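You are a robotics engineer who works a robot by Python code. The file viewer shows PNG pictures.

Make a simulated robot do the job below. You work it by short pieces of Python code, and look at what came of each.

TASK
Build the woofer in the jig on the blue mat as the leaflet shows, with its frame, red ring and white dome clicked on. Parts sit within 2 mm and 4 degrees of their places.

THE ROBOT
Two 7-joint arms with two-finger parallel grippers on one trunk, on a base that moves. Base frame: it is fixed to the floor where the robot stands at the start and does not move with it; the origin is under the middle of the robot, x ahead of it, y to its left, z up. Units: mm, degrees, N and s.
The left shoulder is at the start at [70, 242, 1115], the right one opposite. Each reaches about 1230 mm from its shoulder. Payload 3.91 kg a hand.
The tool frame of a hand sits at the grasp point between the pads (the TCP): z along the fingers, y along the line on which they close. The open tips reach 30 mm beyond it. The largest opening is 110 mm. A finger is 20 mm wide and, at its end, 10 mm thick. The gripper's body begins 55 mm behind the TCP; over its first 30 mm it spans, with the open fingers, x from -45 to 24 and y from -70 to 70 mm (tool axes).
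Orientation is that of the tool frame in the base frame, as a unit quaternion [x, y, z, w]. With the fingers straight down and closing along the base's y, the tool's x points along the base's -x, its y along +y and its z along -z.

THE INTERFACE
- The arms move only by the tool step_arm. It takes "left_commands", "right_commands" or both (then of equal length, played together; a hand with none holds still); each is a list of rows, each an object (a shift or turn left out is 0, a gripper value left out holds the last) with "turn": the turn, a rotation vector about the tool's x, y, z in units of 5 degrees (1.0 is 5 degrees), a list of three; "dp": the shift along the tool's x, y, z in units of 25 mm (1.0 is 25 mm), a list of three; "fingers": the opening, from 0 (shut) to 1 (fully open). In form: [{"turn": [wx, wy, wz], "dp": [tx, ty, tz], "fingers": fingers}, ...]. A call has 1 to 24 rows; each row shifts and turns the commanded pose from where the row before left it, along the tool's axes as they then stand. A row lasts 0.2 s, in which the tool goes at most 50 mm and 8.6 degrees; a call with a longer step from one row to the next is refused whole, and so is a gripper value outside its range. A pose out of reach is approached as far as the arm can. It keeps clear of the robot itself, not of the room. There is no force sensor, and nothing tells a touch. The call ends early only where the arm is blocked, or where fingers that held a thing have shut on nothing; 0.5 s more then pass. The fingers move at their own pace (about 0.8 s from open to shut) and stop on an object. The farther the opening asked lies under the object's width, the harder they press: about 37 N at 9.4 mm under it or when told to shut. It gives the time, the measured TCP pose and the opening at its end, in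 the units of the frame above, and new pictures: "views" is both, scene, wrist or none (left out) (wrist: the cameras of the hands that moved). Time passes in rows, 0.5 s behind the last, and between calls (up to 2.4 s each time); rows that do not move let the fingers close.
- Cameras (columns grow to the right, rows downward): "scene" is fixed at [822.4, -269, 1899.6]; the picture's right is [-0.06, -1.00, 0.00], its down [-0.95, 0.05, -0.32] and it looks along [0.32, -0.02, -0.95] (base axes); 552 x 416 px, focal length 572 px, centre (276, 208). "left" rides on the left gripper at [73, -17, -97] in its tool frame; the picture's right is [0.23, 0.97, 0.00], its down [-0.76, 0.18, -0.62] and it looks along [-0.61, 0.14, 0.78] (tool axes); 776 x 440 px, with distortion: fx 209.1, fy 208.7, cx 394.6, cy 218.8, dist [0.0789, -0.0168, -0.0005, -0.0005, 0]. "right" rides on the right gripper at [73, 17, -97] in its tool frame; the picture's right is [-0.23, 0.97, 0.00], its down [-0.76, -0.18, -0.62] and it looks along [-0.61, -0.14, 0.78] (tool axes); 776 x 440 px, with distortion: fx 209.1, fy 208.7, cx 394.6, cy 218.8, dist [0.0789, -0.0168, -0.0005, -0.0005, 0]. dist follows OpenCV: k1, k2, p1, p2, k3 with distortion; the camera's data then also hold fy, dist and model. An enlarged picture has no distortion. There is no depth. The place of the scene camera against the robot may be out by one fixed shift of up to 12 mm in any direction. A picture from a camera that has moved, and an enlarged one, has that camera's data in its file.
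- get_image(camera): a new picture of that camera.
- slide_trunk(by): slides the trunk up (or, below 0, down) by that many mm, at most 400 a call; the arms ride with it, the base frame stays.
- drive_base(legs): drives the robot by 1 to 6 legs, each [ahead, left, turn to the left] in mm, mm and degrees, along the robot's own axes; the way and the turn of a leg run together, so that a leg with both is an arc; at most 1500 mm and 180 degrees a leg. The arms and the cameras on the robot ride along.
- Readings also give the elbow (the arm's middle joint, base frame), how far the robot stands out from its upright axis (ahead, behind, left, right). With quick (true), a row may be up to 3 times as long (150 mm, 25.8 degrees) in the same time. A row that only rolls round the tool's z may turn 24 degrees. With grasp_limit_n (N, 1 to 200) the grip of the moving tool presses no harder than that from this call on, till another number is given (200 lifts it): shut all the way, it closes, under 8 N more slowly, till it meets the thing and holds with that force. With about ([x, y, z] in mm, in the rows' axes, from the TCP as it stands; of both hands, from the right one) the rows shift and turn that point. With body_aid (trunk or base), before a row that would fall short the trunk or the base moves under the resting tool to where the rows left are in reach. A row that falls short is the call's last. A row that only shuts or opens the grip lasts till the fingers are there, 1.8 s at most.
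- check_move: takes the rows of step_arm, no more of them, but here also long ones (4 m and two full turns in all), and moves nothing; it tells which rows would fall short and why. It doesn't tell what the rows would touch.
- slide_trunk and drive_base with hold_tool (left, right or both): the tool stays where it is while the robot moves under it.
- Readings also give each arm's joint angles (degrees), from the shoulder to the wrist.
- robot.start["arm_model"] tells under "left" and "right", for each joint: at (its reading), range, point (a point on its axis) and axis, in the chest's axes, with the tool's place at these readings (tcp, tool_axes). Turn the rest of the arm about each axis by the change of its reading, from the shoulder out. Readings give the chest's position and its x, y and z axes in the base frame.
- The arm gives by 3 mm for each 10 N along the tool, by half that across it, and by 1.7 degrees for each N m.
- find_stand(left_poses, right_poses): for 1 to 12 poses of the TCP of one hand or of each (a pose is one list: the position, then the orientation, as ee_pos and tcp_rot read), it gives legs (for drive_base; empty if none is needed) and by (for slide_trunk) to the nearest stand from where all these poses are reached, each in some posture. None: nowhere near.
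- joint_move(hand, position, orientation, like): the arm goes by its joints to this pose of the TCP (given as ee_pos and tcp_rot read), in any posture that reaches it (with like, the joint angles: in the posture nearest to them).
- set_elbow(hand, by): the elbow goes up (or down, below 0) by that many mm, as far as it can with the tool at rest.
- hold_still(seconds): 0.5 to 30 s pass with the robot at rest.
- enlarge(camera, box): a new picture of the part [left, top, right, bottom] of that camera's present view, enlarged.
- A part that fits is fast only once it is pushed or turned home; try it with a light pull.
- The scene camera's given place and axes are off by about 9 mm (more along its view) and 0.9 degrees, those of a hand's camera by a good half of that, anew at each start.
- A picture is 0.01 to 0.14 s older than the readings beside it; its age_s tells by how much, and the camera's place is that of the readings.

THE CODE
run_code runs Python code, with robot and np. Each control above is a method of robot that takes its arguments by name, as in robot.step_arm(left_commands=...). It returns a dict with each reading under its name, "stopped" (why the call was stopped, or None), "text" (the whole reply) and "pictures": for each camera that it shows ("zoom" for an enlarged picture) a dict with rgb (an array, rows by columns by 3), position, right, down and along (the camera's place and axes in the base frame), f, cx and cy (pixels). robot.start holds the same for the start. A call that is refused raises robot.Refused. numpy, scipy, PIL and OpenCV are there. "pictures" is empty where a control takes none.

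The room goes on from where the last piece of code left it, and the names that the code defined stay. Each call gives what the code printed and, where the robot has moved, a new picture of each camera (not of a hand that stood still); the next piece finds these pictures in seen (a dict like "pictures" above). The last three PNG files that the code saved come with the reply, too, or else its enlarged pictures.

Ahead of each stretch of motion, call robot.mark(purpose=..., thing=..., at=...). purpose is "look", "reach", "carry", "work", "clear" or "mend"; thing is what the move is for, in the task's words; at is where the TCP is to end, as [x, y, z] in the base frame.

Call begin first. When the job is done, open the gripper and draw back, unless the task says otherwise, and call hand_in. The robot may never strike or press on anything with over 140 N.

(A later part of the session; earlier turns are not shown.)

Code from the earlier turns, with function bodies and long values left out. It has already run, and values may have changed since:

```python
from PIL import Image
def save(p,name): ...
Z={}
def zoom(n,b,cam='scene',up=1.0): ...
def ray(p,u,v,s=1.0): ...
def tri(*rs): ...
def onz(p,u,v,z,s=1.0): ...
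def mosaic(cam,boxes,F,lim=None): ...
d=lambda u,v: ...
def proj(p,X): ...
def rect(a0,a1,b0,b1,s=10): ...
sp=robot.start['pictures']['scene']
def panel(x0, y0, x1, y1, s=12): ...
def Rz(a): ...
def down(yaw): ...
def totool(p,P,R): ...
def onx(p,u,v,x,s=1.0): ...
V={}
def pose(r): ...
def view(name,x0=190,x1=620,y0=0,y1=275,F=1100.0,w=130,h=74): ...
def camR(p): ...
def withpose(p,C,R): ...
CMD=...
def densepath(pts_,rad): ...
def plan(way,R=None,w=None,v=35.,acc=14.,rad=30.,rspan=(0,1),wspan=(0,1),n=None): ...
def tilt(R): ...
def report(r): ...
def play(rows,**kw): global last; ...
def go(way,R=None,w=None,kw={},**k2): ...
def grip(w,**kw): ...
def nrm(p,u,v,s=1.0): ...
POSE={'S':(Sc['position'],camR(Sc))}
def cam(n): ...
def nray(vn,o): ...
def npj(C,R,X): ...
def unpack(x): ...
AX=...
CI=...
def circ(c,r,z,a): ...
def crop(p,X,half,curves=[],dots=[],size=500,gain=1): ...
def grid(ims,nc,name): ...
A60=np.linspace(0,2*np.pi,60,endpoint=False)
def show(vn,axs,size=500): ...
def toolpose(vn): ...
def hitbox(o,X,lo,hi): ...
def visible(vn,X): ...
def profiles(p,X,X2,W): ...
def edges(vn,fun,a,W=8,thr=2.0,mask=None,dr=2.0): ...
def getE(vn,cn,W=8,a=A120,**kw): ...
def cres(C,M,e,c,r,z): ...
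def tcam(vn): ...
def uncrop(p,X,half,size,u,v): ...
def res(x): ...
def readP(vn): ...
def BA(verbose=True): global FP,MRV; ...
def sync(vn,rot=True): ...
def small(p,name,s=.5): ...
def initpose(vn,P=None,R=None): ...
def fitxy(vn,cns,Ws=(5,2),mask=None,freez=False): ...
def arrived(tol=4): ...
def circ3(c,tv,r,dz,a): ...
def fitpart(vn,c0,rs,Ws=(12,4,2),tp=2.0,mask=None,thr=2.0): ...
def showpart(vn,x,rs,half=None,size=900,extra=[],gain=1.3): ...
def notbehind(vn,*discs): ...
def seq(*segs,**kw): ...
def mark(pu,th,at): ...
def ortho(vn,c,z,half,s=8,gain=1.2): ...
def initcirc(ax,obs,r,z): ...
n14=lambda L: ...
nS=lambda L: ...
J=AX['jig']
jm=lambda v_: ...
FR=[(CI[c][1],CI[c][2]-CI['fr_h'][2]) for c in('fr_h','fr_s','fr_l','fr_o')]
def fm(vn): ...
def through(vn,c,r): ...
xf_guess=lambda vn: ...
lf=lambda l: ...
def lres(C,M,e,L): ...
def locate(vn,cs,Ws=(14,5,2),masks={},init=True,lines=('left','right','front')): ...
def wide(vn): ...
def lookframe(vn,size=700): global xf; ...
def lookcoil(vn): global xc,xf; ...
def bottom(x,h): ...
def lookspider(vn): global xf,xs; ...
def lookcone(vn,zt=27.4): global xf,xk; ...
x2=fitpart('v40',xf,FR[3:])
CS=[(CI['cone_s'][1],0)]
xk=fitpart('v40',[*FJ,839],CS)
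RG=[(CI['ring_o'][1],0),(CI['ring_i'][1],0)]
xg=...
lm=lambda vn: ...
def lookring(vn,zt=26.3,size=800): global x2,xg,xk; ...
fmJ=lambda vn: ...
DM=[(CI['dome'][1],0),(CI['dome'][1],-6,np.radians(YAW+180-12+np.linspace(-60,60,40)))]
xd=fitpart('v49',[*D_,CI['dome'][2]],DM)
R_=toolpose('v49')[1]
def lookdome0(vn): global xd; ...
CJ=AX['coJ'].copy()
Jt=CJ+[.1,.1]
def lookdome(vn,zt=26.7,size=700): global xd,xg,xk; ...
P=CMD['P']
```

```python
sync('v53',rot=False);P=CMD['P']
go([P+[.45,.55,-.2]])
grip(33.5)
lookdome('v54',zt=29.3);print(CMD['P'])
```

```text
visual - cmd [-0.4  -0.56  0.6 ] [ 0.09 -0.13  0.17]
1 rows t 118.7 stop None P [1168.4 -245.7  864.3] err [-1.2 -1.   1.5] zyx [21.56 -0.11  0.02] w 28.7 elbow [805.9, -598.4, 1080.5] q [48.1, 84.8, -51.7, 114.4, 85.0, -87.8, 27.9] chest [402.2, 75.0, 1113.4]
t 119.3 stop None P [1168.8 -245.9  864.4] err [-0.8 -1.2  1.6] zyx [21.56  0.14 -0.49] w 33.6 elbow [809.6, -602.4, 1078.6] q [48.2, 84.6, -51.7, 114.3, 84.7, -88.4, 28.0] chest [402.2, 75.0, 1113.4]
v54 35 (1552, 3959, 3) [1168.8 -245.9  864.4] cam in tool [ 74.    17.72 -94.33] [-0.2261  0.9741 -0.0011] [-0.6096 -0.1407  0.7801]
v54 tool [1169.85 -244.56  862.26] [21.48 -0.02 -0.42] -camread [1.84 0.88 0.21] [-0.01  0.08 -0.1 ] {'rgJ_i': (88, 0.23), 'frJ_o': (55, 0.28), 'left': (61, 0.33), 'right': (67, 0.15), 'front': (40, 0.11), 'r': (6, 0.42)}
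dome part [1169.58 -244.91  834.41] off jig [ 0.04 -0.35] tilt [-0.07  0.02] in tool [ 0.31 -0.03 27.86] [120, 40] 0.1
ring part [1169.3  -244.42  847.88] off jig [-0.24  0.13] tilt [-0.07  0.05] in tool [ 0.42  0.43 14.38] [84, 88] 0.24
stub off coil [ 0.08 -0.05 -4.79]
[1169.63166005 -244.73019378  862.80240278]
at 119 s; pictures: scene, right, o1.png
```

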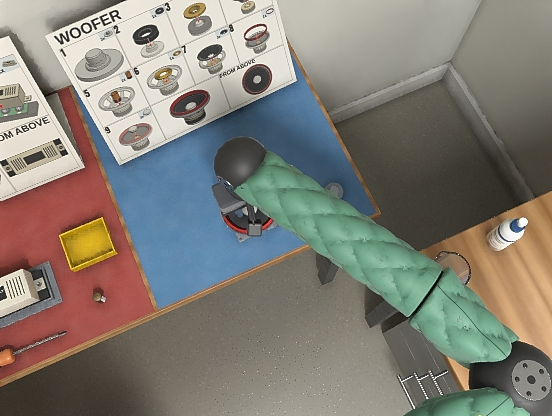

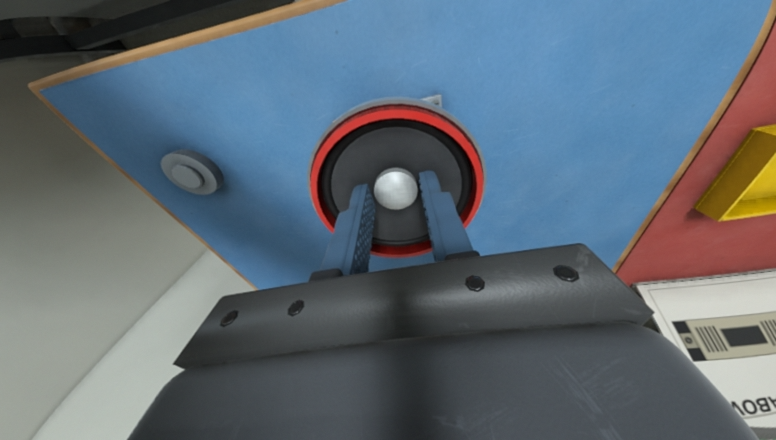

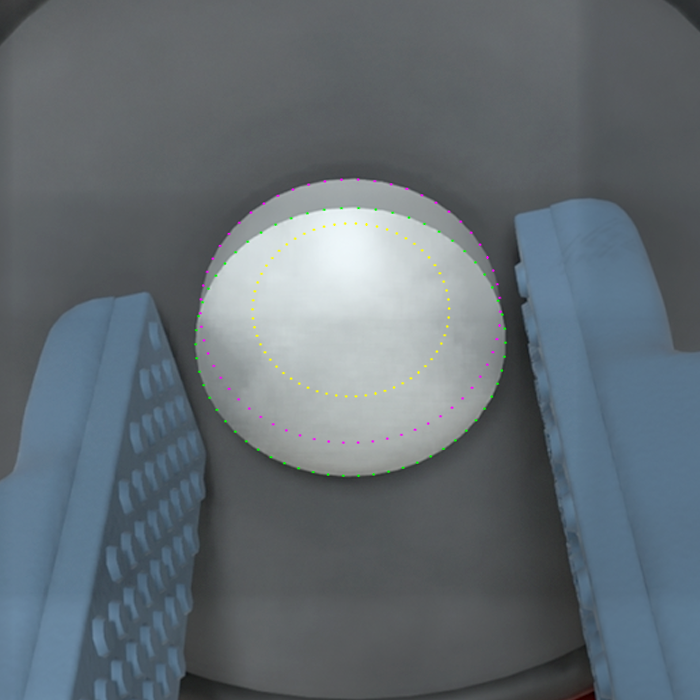

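```python
sync('v54',rot=False);P=CMD['P'];mark("work","white dome",[P[0],P[1],861.6])
go([P+[-.1,0,.5]])
grip(0,grasp_limit_n=26)
lookdome('v55',zt=28.2,size=500);print(CMD['P'])
```

```text
visual - cmd [ 0.22  0.17 -0.54] [-0.42 -0.02  0.17]
1 rows t 119.8 stop None P [1169.4 -246.7  864.6] err [-0.3 -2.1  1.8] zyx [21.56  0.05 -0.36] w 33.6 elbow [808.7, -602.1, 1079.0] q [48.3, 84.6, -51.7, 114.3, 84.8, -88.5, 28.0] chest [402.2, 75.0, 1113.4]
t 121.3 stop None P [1168.9 -246.4  864.2] err [-0.8 -1.8  1.4] zyx [21.68 -0.29 -0.29] w 28.8 elbow [808.7, -602.1, 1079.0] q [48.2, 84.6, -51.6, 114.4, 84.6, -88.2, 28.1] chest [402.1, 75.0, 1113.4]
v55 35 (1552, 3959, 3) [1168.9 -246.4  864.2] cam in tool [ 71.9   17.61 -96.02] [-0.2267  0.9739  0.0003] [-0.6045 -0.1409  0.7841]
v55 tool [1169.73 -244.12  863.32] [21.52 -0.27 -0.35] -camread [0.2  1.4  0.24] [-0.01 -0.08 -0.14] {'rgJ_i': (88, 0.24), 'frJ_o': (56, 0.26), 'left': (61, 0.33), 'right': (67, 0.13), 'front': (40, 0.14), 'r': (6, 0.27)}
dome part [1168.98 -244.43  834.45] off jig [-0.56  0.12] tilt [ 0.17 -0.12] in tool [ 0.87  0.2  28.86] [80, 36] 0.1
ring part [1169.31 -244.42  847.88] off jig [-0.23  0.13] tilt [-0.07  0.05] in tool [ 0.54 -0.01 15.43] [84, 88] 0.26
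stub off coil [-0.49  0.48 -4.75]
[1169.74814109 -244.56012604  862.76103866]
at 121 s; pictures: scene, right, o1.png
```

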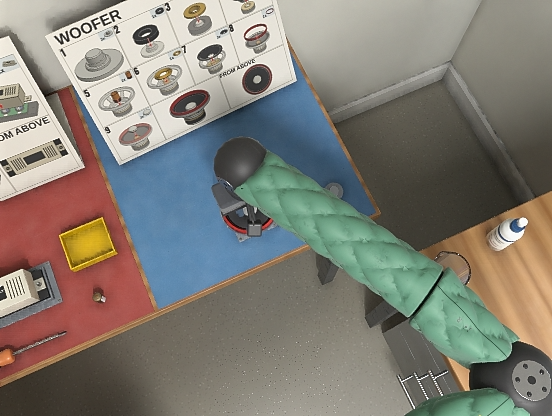

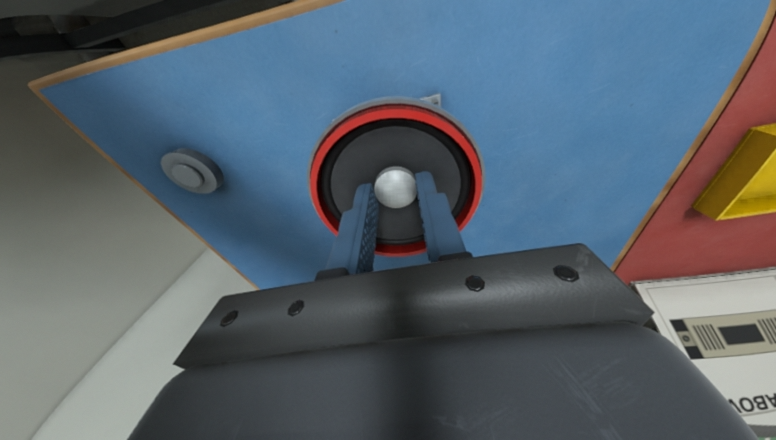

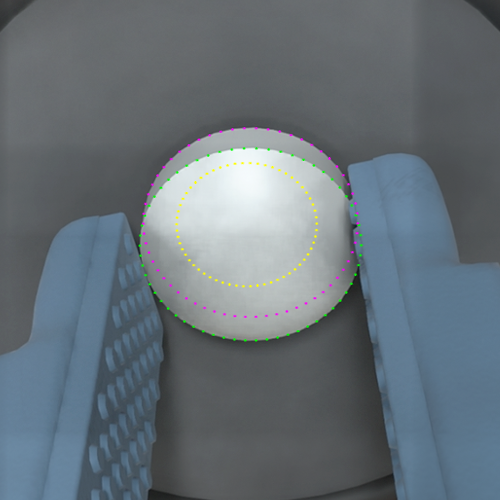

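```python
sync('v55',rot=False);P=CMD['P'].copy()
seq(dict(way=[P+[.4,-.15,-.6],P+[.4,-.15,-7.5]],v=2.5,acc=1.6,rad=.3),dict(n=1))
lookdome('v56',zt=28.6,size=500);print(CMD['P'])
```

```text
visual - cmd [-0.01  0.44  0.55] [-0.35 -0.27  0.2 ]
6 rows t 122.6 stop None P [1169.9 -247.   862.9] err [-0.2 -2.7  7.1] zyx [21.56 -0.29 -0.29] w 28.8 elbow [807.3, -601.2, 1076.6] q [48.0, 84.6, -51.7, 114.1, 84.6, -87.9, 27.8] chest [401.2, 73.5, 1113.4]
v56 35 (1552, 3959, 3) [1169.9 -247.   862.9] cam in tool [ 72.15  17.98 -96.62] [-0.2261  0.9741 -0.0009] [-0.6086 -0.1406  0.781 ]
v56 tool [1170.31 -244.52  862.02] [21.48 -0.35 -0.24] -camread [-0.3   1.12 -0.74] [-0.01  0.1  -0.1 ] {'rgJ_i': (88, 0.22), 'frJ_o': (55, 0.31), 'left': (60, 0.3), 'right': (67, 0.13), 'front': (39, 0.1), 'r': (6, 0.44)}
dome part [1169.6  -244.76  833.15] off jig [ 0.06 -0.2 ] tilt [0.11 0.29] in tool [ 0.86  0.21 28.87] [80, 36] 0.1
ring part [1169.31 -244.42  847.85] off jig [-0.23  0.13] tilt [-0.06  0.06] in tool [ 0.95  0.54 14.16] [83, 88] 0.26
stub off coil [ 0.05  0.14 -6.05]
[1170.13440235 -244.27348725  855.8157004 ]
at 123 s; pictures: scene, o1.png
```

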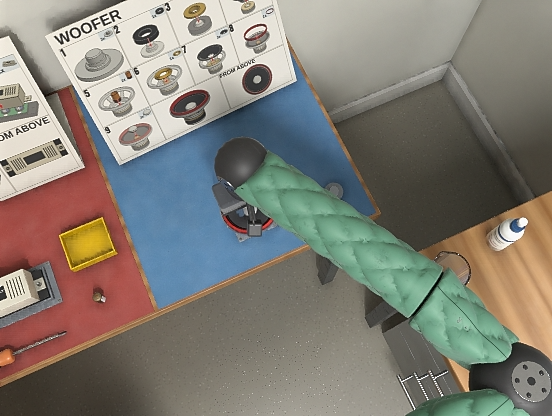

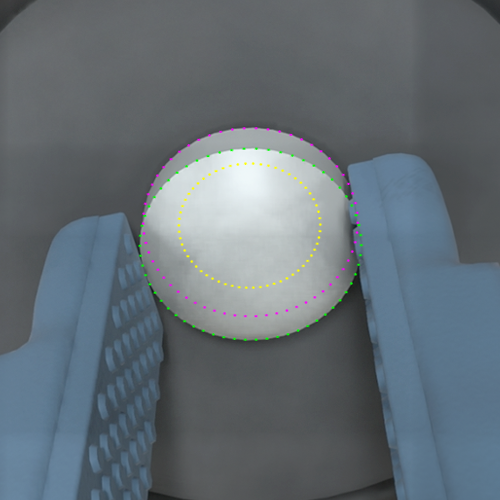

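```python
mark("work","white dome",[P[0],P[1],864.2])
go([np.r_[CMD['P'][:2],864.2]],v=3.5,acc=2.5)
lookdome('v57',zt=28.9,size=500);print(CMD['P'])
xk=fitpart('v57',xk,CS)
cs=[crop(tcam(v_),[0,0,30],30,size=700,gain=1.6) for v_ in('v56','v57')];grid(cs,2,'o1.png')
```

```text
4 rows t 123.8 stop None P [1168.7 -246.1  864.9] err [-1.4 -1.8  0.7] zyx [21.56 -0.18 -0.32] w 28.8 elbow [808.4, -602.4, 1076.5] q [48.1, 84.7, -51.5, 114.4, 84.7, -88.2, 27.9] chest [402.6, 72.8, 1112.8]
v57 35 (1552, 3959, 3) [1168.7 -246.1  864.9] cam in tool [ 72.42  17.84 -95.37] [-0.2264  0.974  -0.0021] [-0.6081 -0.1395  0.7816]
v57 tool [1170.08 -244.85  863.92] [21.51 -0.29 -0.27] -camread [0.97 0.04 0.49] [-0.09 -0.01 -0.06] {'rgJ_i': (88, 0.2), 'frJ_o': (55, 0.28), 'left': (60, 0.32), 'right': (68, 0.11), 'front': (39, 0.11), 'r': (6, 0.26)}
dome part [1169.33 -245.12  835.07] off jig [-0.21 -0.56] tilt [ 0.22 -0.08] in tool [ 0.88  0.21 28.85] [80, 36] 0.1
ring part [1169.31 -244.42  847.89] off jig [-0.23  0.14] tilt [-0.08  0.04] in tool [ 0.6   0.79 16.03] [84, 88] 0.25
stub off coil [-0.15 -0.19 -4.13]
[1170.13440235 -244.27348725  864.2       ]
part [1169.59 -244.51  838.33] off jig [0.05 0.04] tilt [-0.02 -0.24] in tool [ 0.4   0.65 25.59] [85] 0.22
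at 124 s; pictures: scene, o1.png
```

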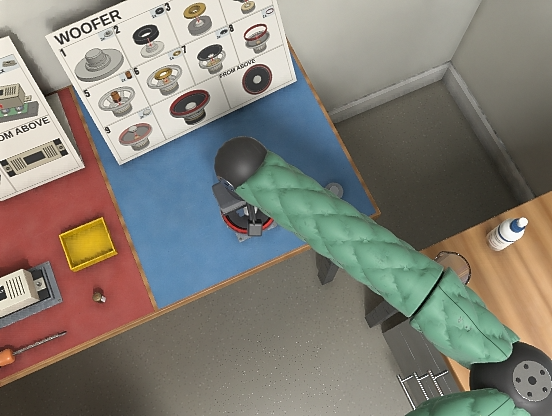

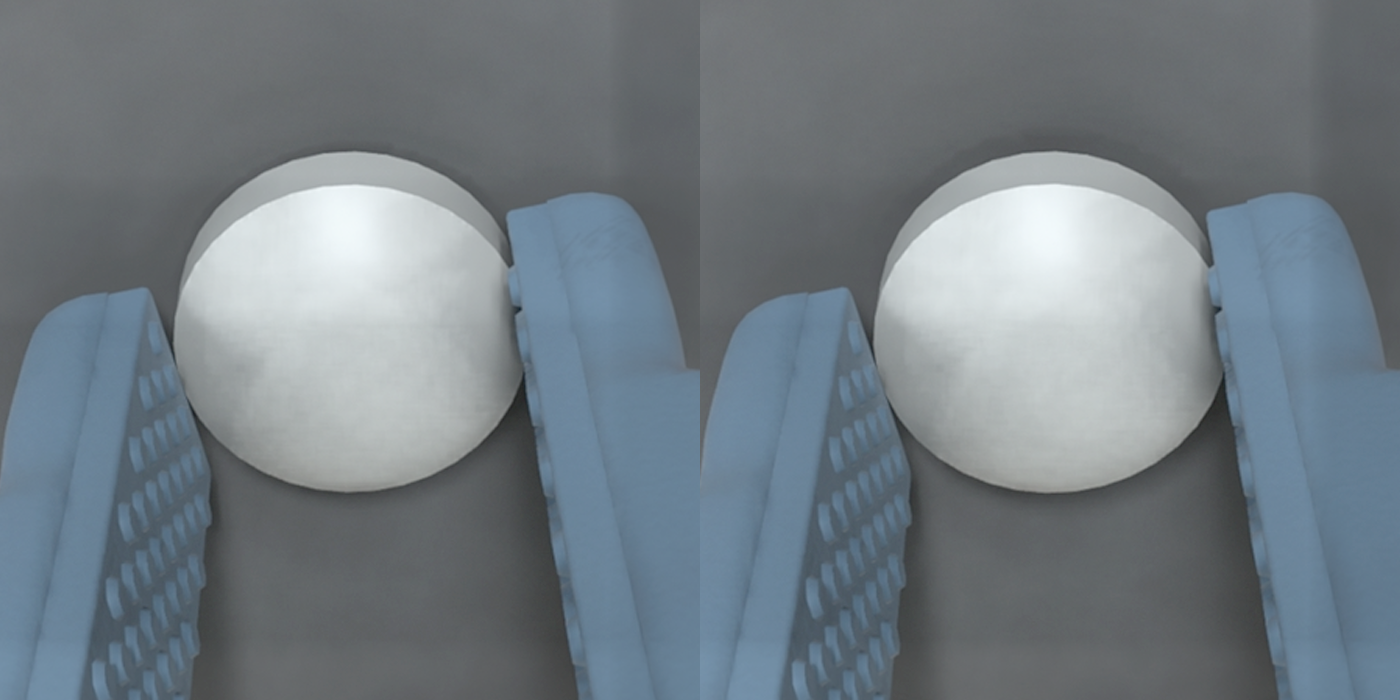

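```python
sync('v57',rot=False);mark("clear","white dome",CMD['P'])
grip(34.5)
lookdome('v58',zt=30.2,size=600);print(CMD['P'])
```

```text
visual - cmd [-0.06 -0.58 -0.28] [-0.27 -0.29  0.19]
t 124.5 stop None P [1168.2 -245.9  865.3] err [-1.9 -1.   1.4] zyx [21.68 -0.16 -0.2 ] w 34.5 elbow [808.4, -602.4, 1076.5] q [48.1, 84.7, -51.4, 114.4, 84.8, -88.3, 28.0] chest [402.5, 72.8, 1112.8]
v58 35 (1552, 3959, 3) [1168.2 -245.9  865.3] cam in tool [ 72.12  18.19 -95.47] [-0.2283  0.9735 -0.0006] [-0.6064 -0.1416  0.7825]
v58 tool [1169.56 -244.62  864.31] [21.51 -0.2  -0.26] -camread [ 0.9  -0.06  0.5 ] [-0.09 -0.01 -0.06] {'rgJ_i': (87, 0.23), 'frJ_o': (56, 0.27), 'left': (61, 0.3), 'right': (67, 0.13), 'front': (40, 0.1), 'r': (6, 0.27)}
dome part [1169.72 -244.35  833.2 ] off jig [0.18 0.2 ] tilt [-0.07  0.02] in tool [-0.2   0.37 31.11] [120, 40] 0.11
ring part [1169.31 -244.42  847.88] off jig [-0.23  0.13] tilt [-0.07  0.04] in tool [ 0.19  0.37 16.43] [83, 87] 0.23
stub off coil [ 0.22  0.51 -6.  ]
[1170.07695997 -244.85057228  863.91914255]
at 125 s; pictures: scene, right, o1.png
```

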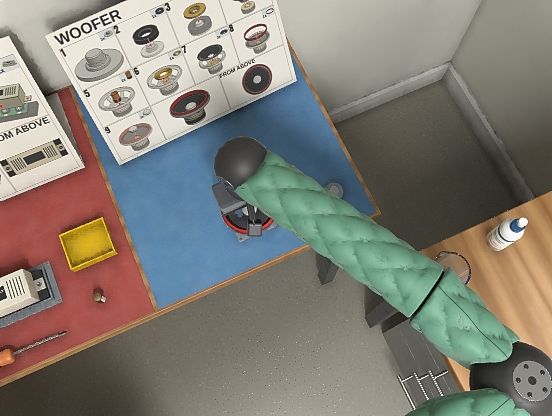

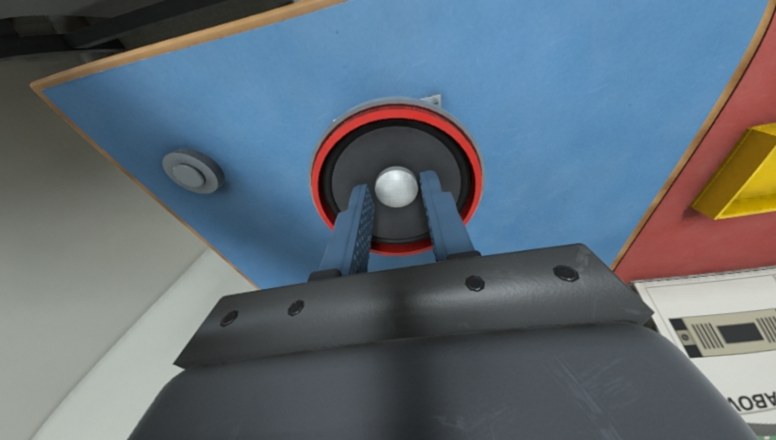

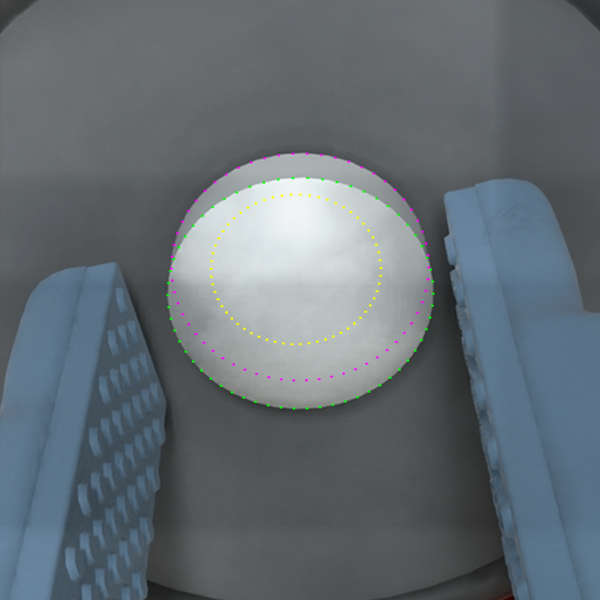

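```python
sync('v58',rot=False);P=CMD['P'];E=[1130,-370,985]
mark("clear","woofer",E)
go([[P[0],P[1],925],E],w=110,v=32,acc=9,rad=30,wspan=(.2,.8))
p=wide('v59')
locate('v59',['sA','sB','jr_o'],masks={'all':fmJ('v59')})
print('ring',end=' ');fitpart('v59',xg,RG);print('dome',end=' ');fitpart('v59',xd,DM[:1]);print('cone',end=' ');fitpart('v59',xk,CS,mask=through('v59',xg[:3],48.5));print('frame',end=' ');fitpart('v59',x2,FR[3:],mask=notbehind('v59',(xg[:3],54)),tp=.3)
Image.fromarray(crop(cam('v59'),[*J,820],85,[circ(J,29.5,788.2,A60),circ(J,29.5,800.1,A60)],size=1000,gain=1.3)).save('o1.png')
zoom('o2',[203,175,295,244],up=2);
```

```text
visual - cmd [-0.52  0.23  0.39] [-0.26 -0.2   0.19]
10 rows t 126.9 stop None P [1130.2 -372.1  986.2] err [ 0.2 -2.1  1.2] zyx [21.56 -0.13 -0.09] w 109.6 elbow [699.7, -644.8, 1178.7] q [50.7, 100.8, -48.3, 114.3, 96.9, -89.3, 15.5] chest [401.5, 73.2, 1113.7]
v59 35 (1552, 3959, 3) [1130.2 -372.1  986.2] cam in tool [ 72.2   18.05 -94.96] [-0.2275  0.9738 -0.0004] [-0.6095 -0.1421  0.7799]
v59 tool [1130.88 -371.38  984.36] [21.52 -0.2   0.09] -camread [-0.15 -0.55 -0.16] [0.13 0.2  0.02] {'sA': (62, 1.25), 'sB': (109, 1.86), 'left': (80, 0.1), 'right': (80, 0.18), 'front': (80, 0.26), 'r': (6, 0.19)}
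ring part [1169.59 -245.09  847.6 ] off jig [ 0.05 -0.54] tilt [0.04 0.04] in tool [-81.82 103.26 137.08] [90, 90] 0.09
dome part [1167.41 -247.73  838.33] off jig [-2.13 -3.17] tilt [-0. -0.] in tool [-78.79 101.61 146.34] [16] 0.04
cone part [1169.82 -245.07  838.03] off jig [ 0.28 -0.52] tilt [-0.01 -0.1 ] in tool [-82.01 103.19 146.65] [77] 0.11
frame part [1169.46 -245.19  807.04] off jig [-0.08 -0.64] tilt [0.03 0.04] in tool [-81.51 103.21 177.65] [73] 0.12
at 127 s; pictures: scene, right, o1.png, o2.png
```

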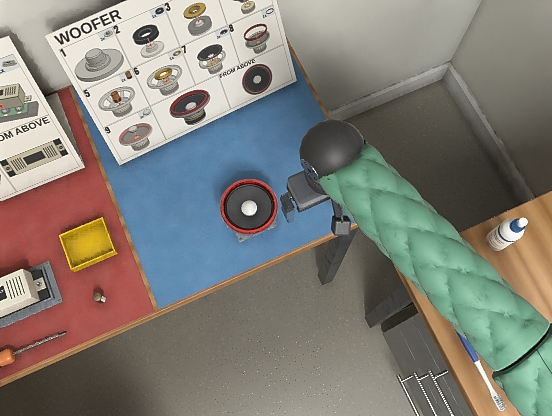

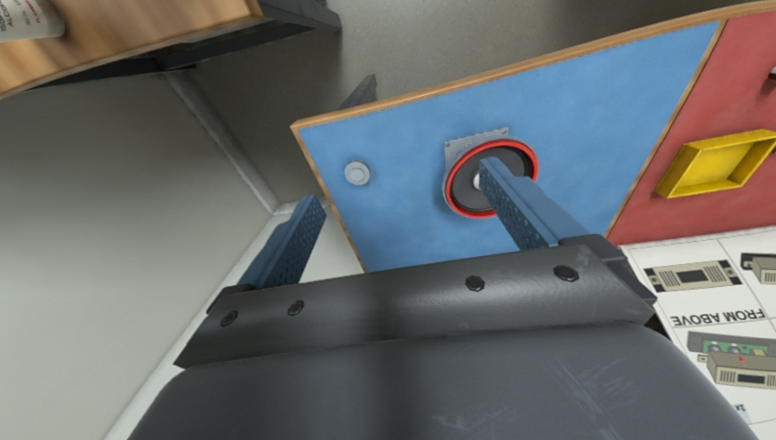

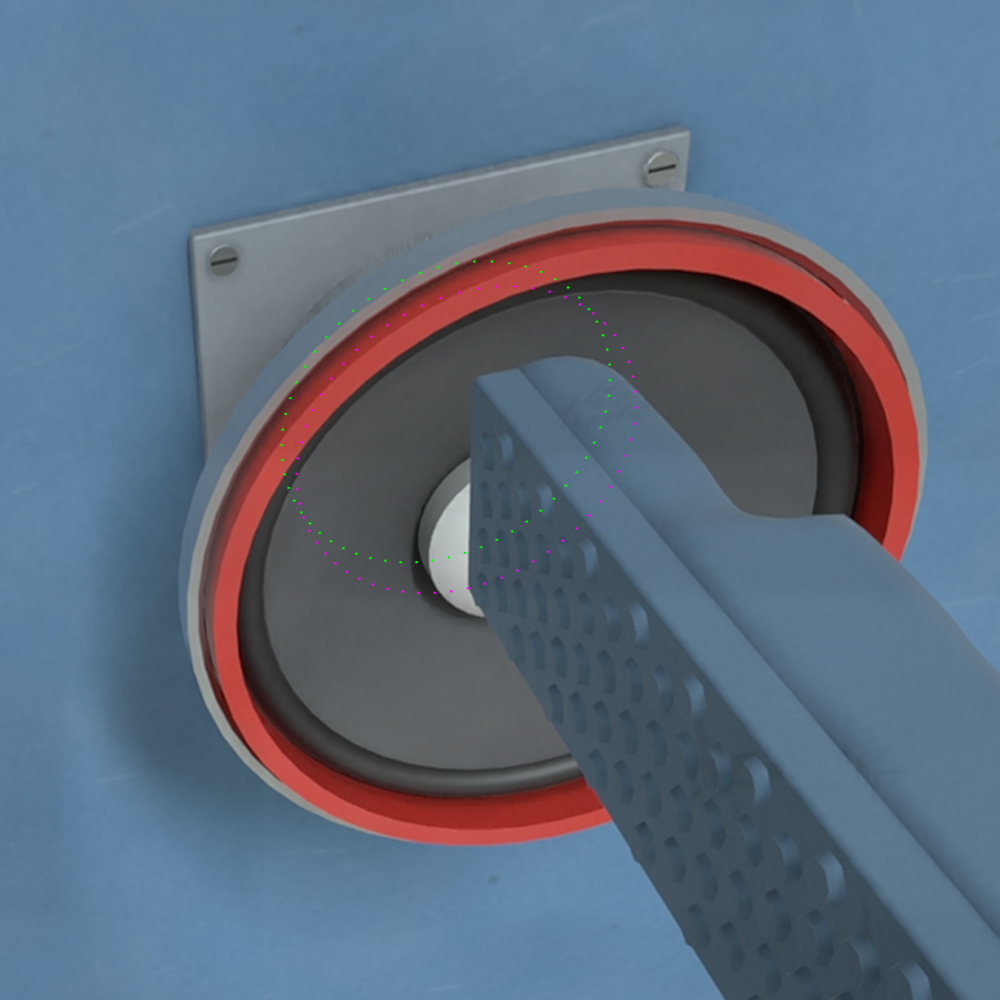

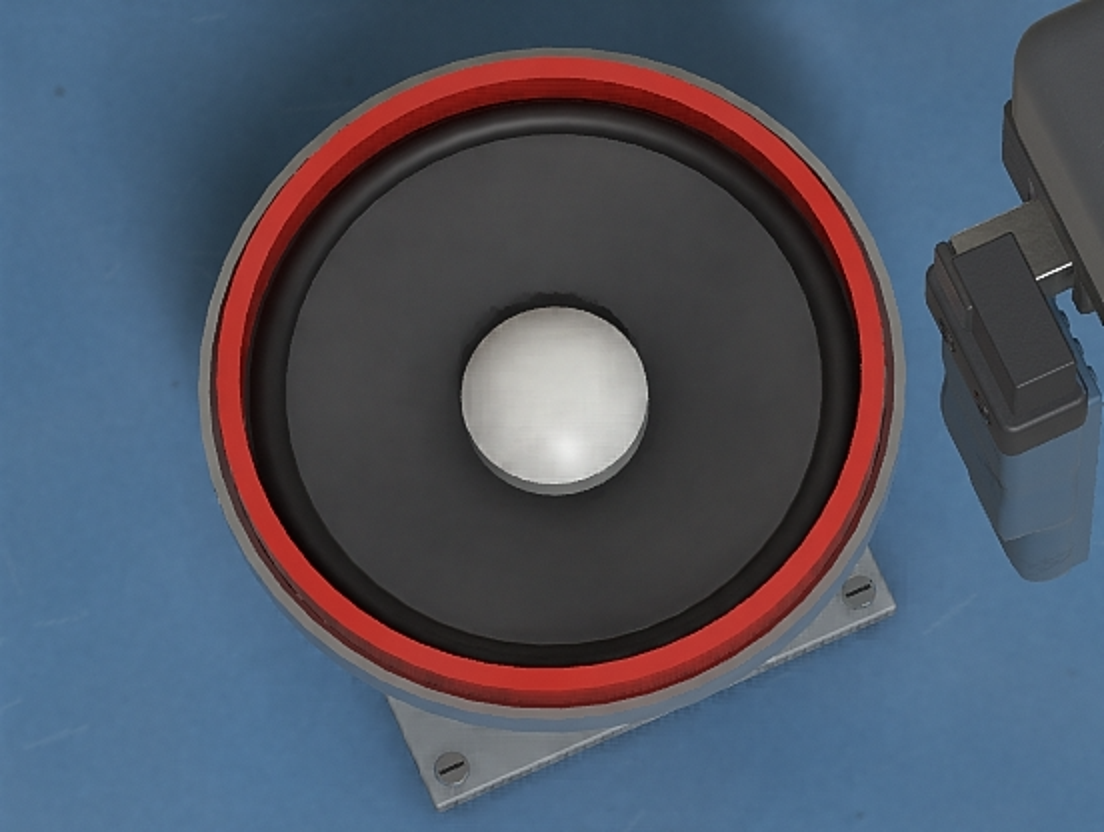

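```python
V['S2']=Z['o2'];POSE['S2']=POSE['S']
for nm,r_,z_ in(('dome',CI['dome'][1],833.2),('ring',RG[1][0],847.88),('cone',CS[0][0],838.9),('frame',FR[3][0],843.3)):
    AX['t']=J.copy();CI['t']=['t',r_,z_];fitxy('S2',['t']);print(nm,'off yoke axis',(AX['t']-J).round(2))
a=robot.get_image(camera='scene')['pictures']['scene']['rgb'];Image.fromarray(np.hstack([sp['rgb'],a])).save('o1.png')
```

```text
t [1169.69 -244.75] [833.2] 120 0.04
dome off yoke axis [ 0.15 -0.19]
t [1169.31 -244.8 ] [847.88] 120 0.06
ring off yoke axis [-0.23 -0.25]
t [1169.28 -244.92] [838.9] 120 0.13
cone off yoke axis [-0.26 -0.36]
t [1169.26 -244.81] [843.3] 120 0.11
frame off yoke axis [-0.28 -0.26]
at 127 s; pictures: o1.png
```

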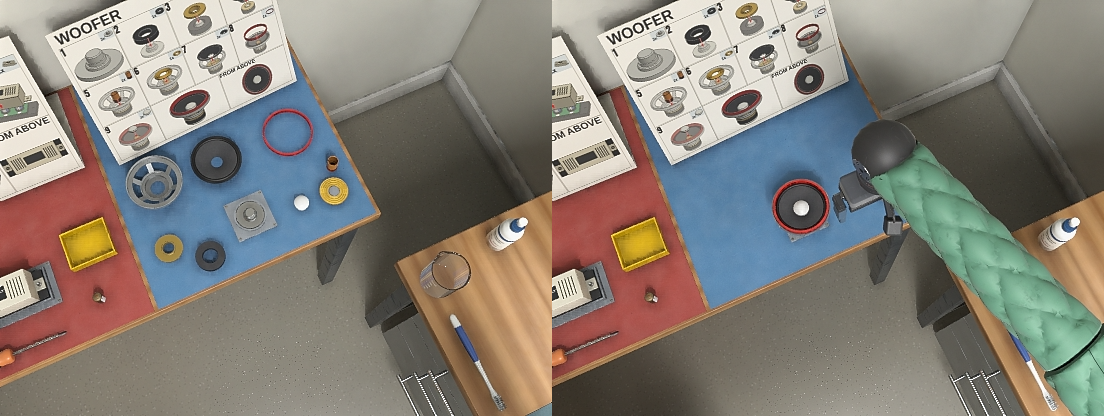

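Request:
hand_in()

```text
Handed in.
```

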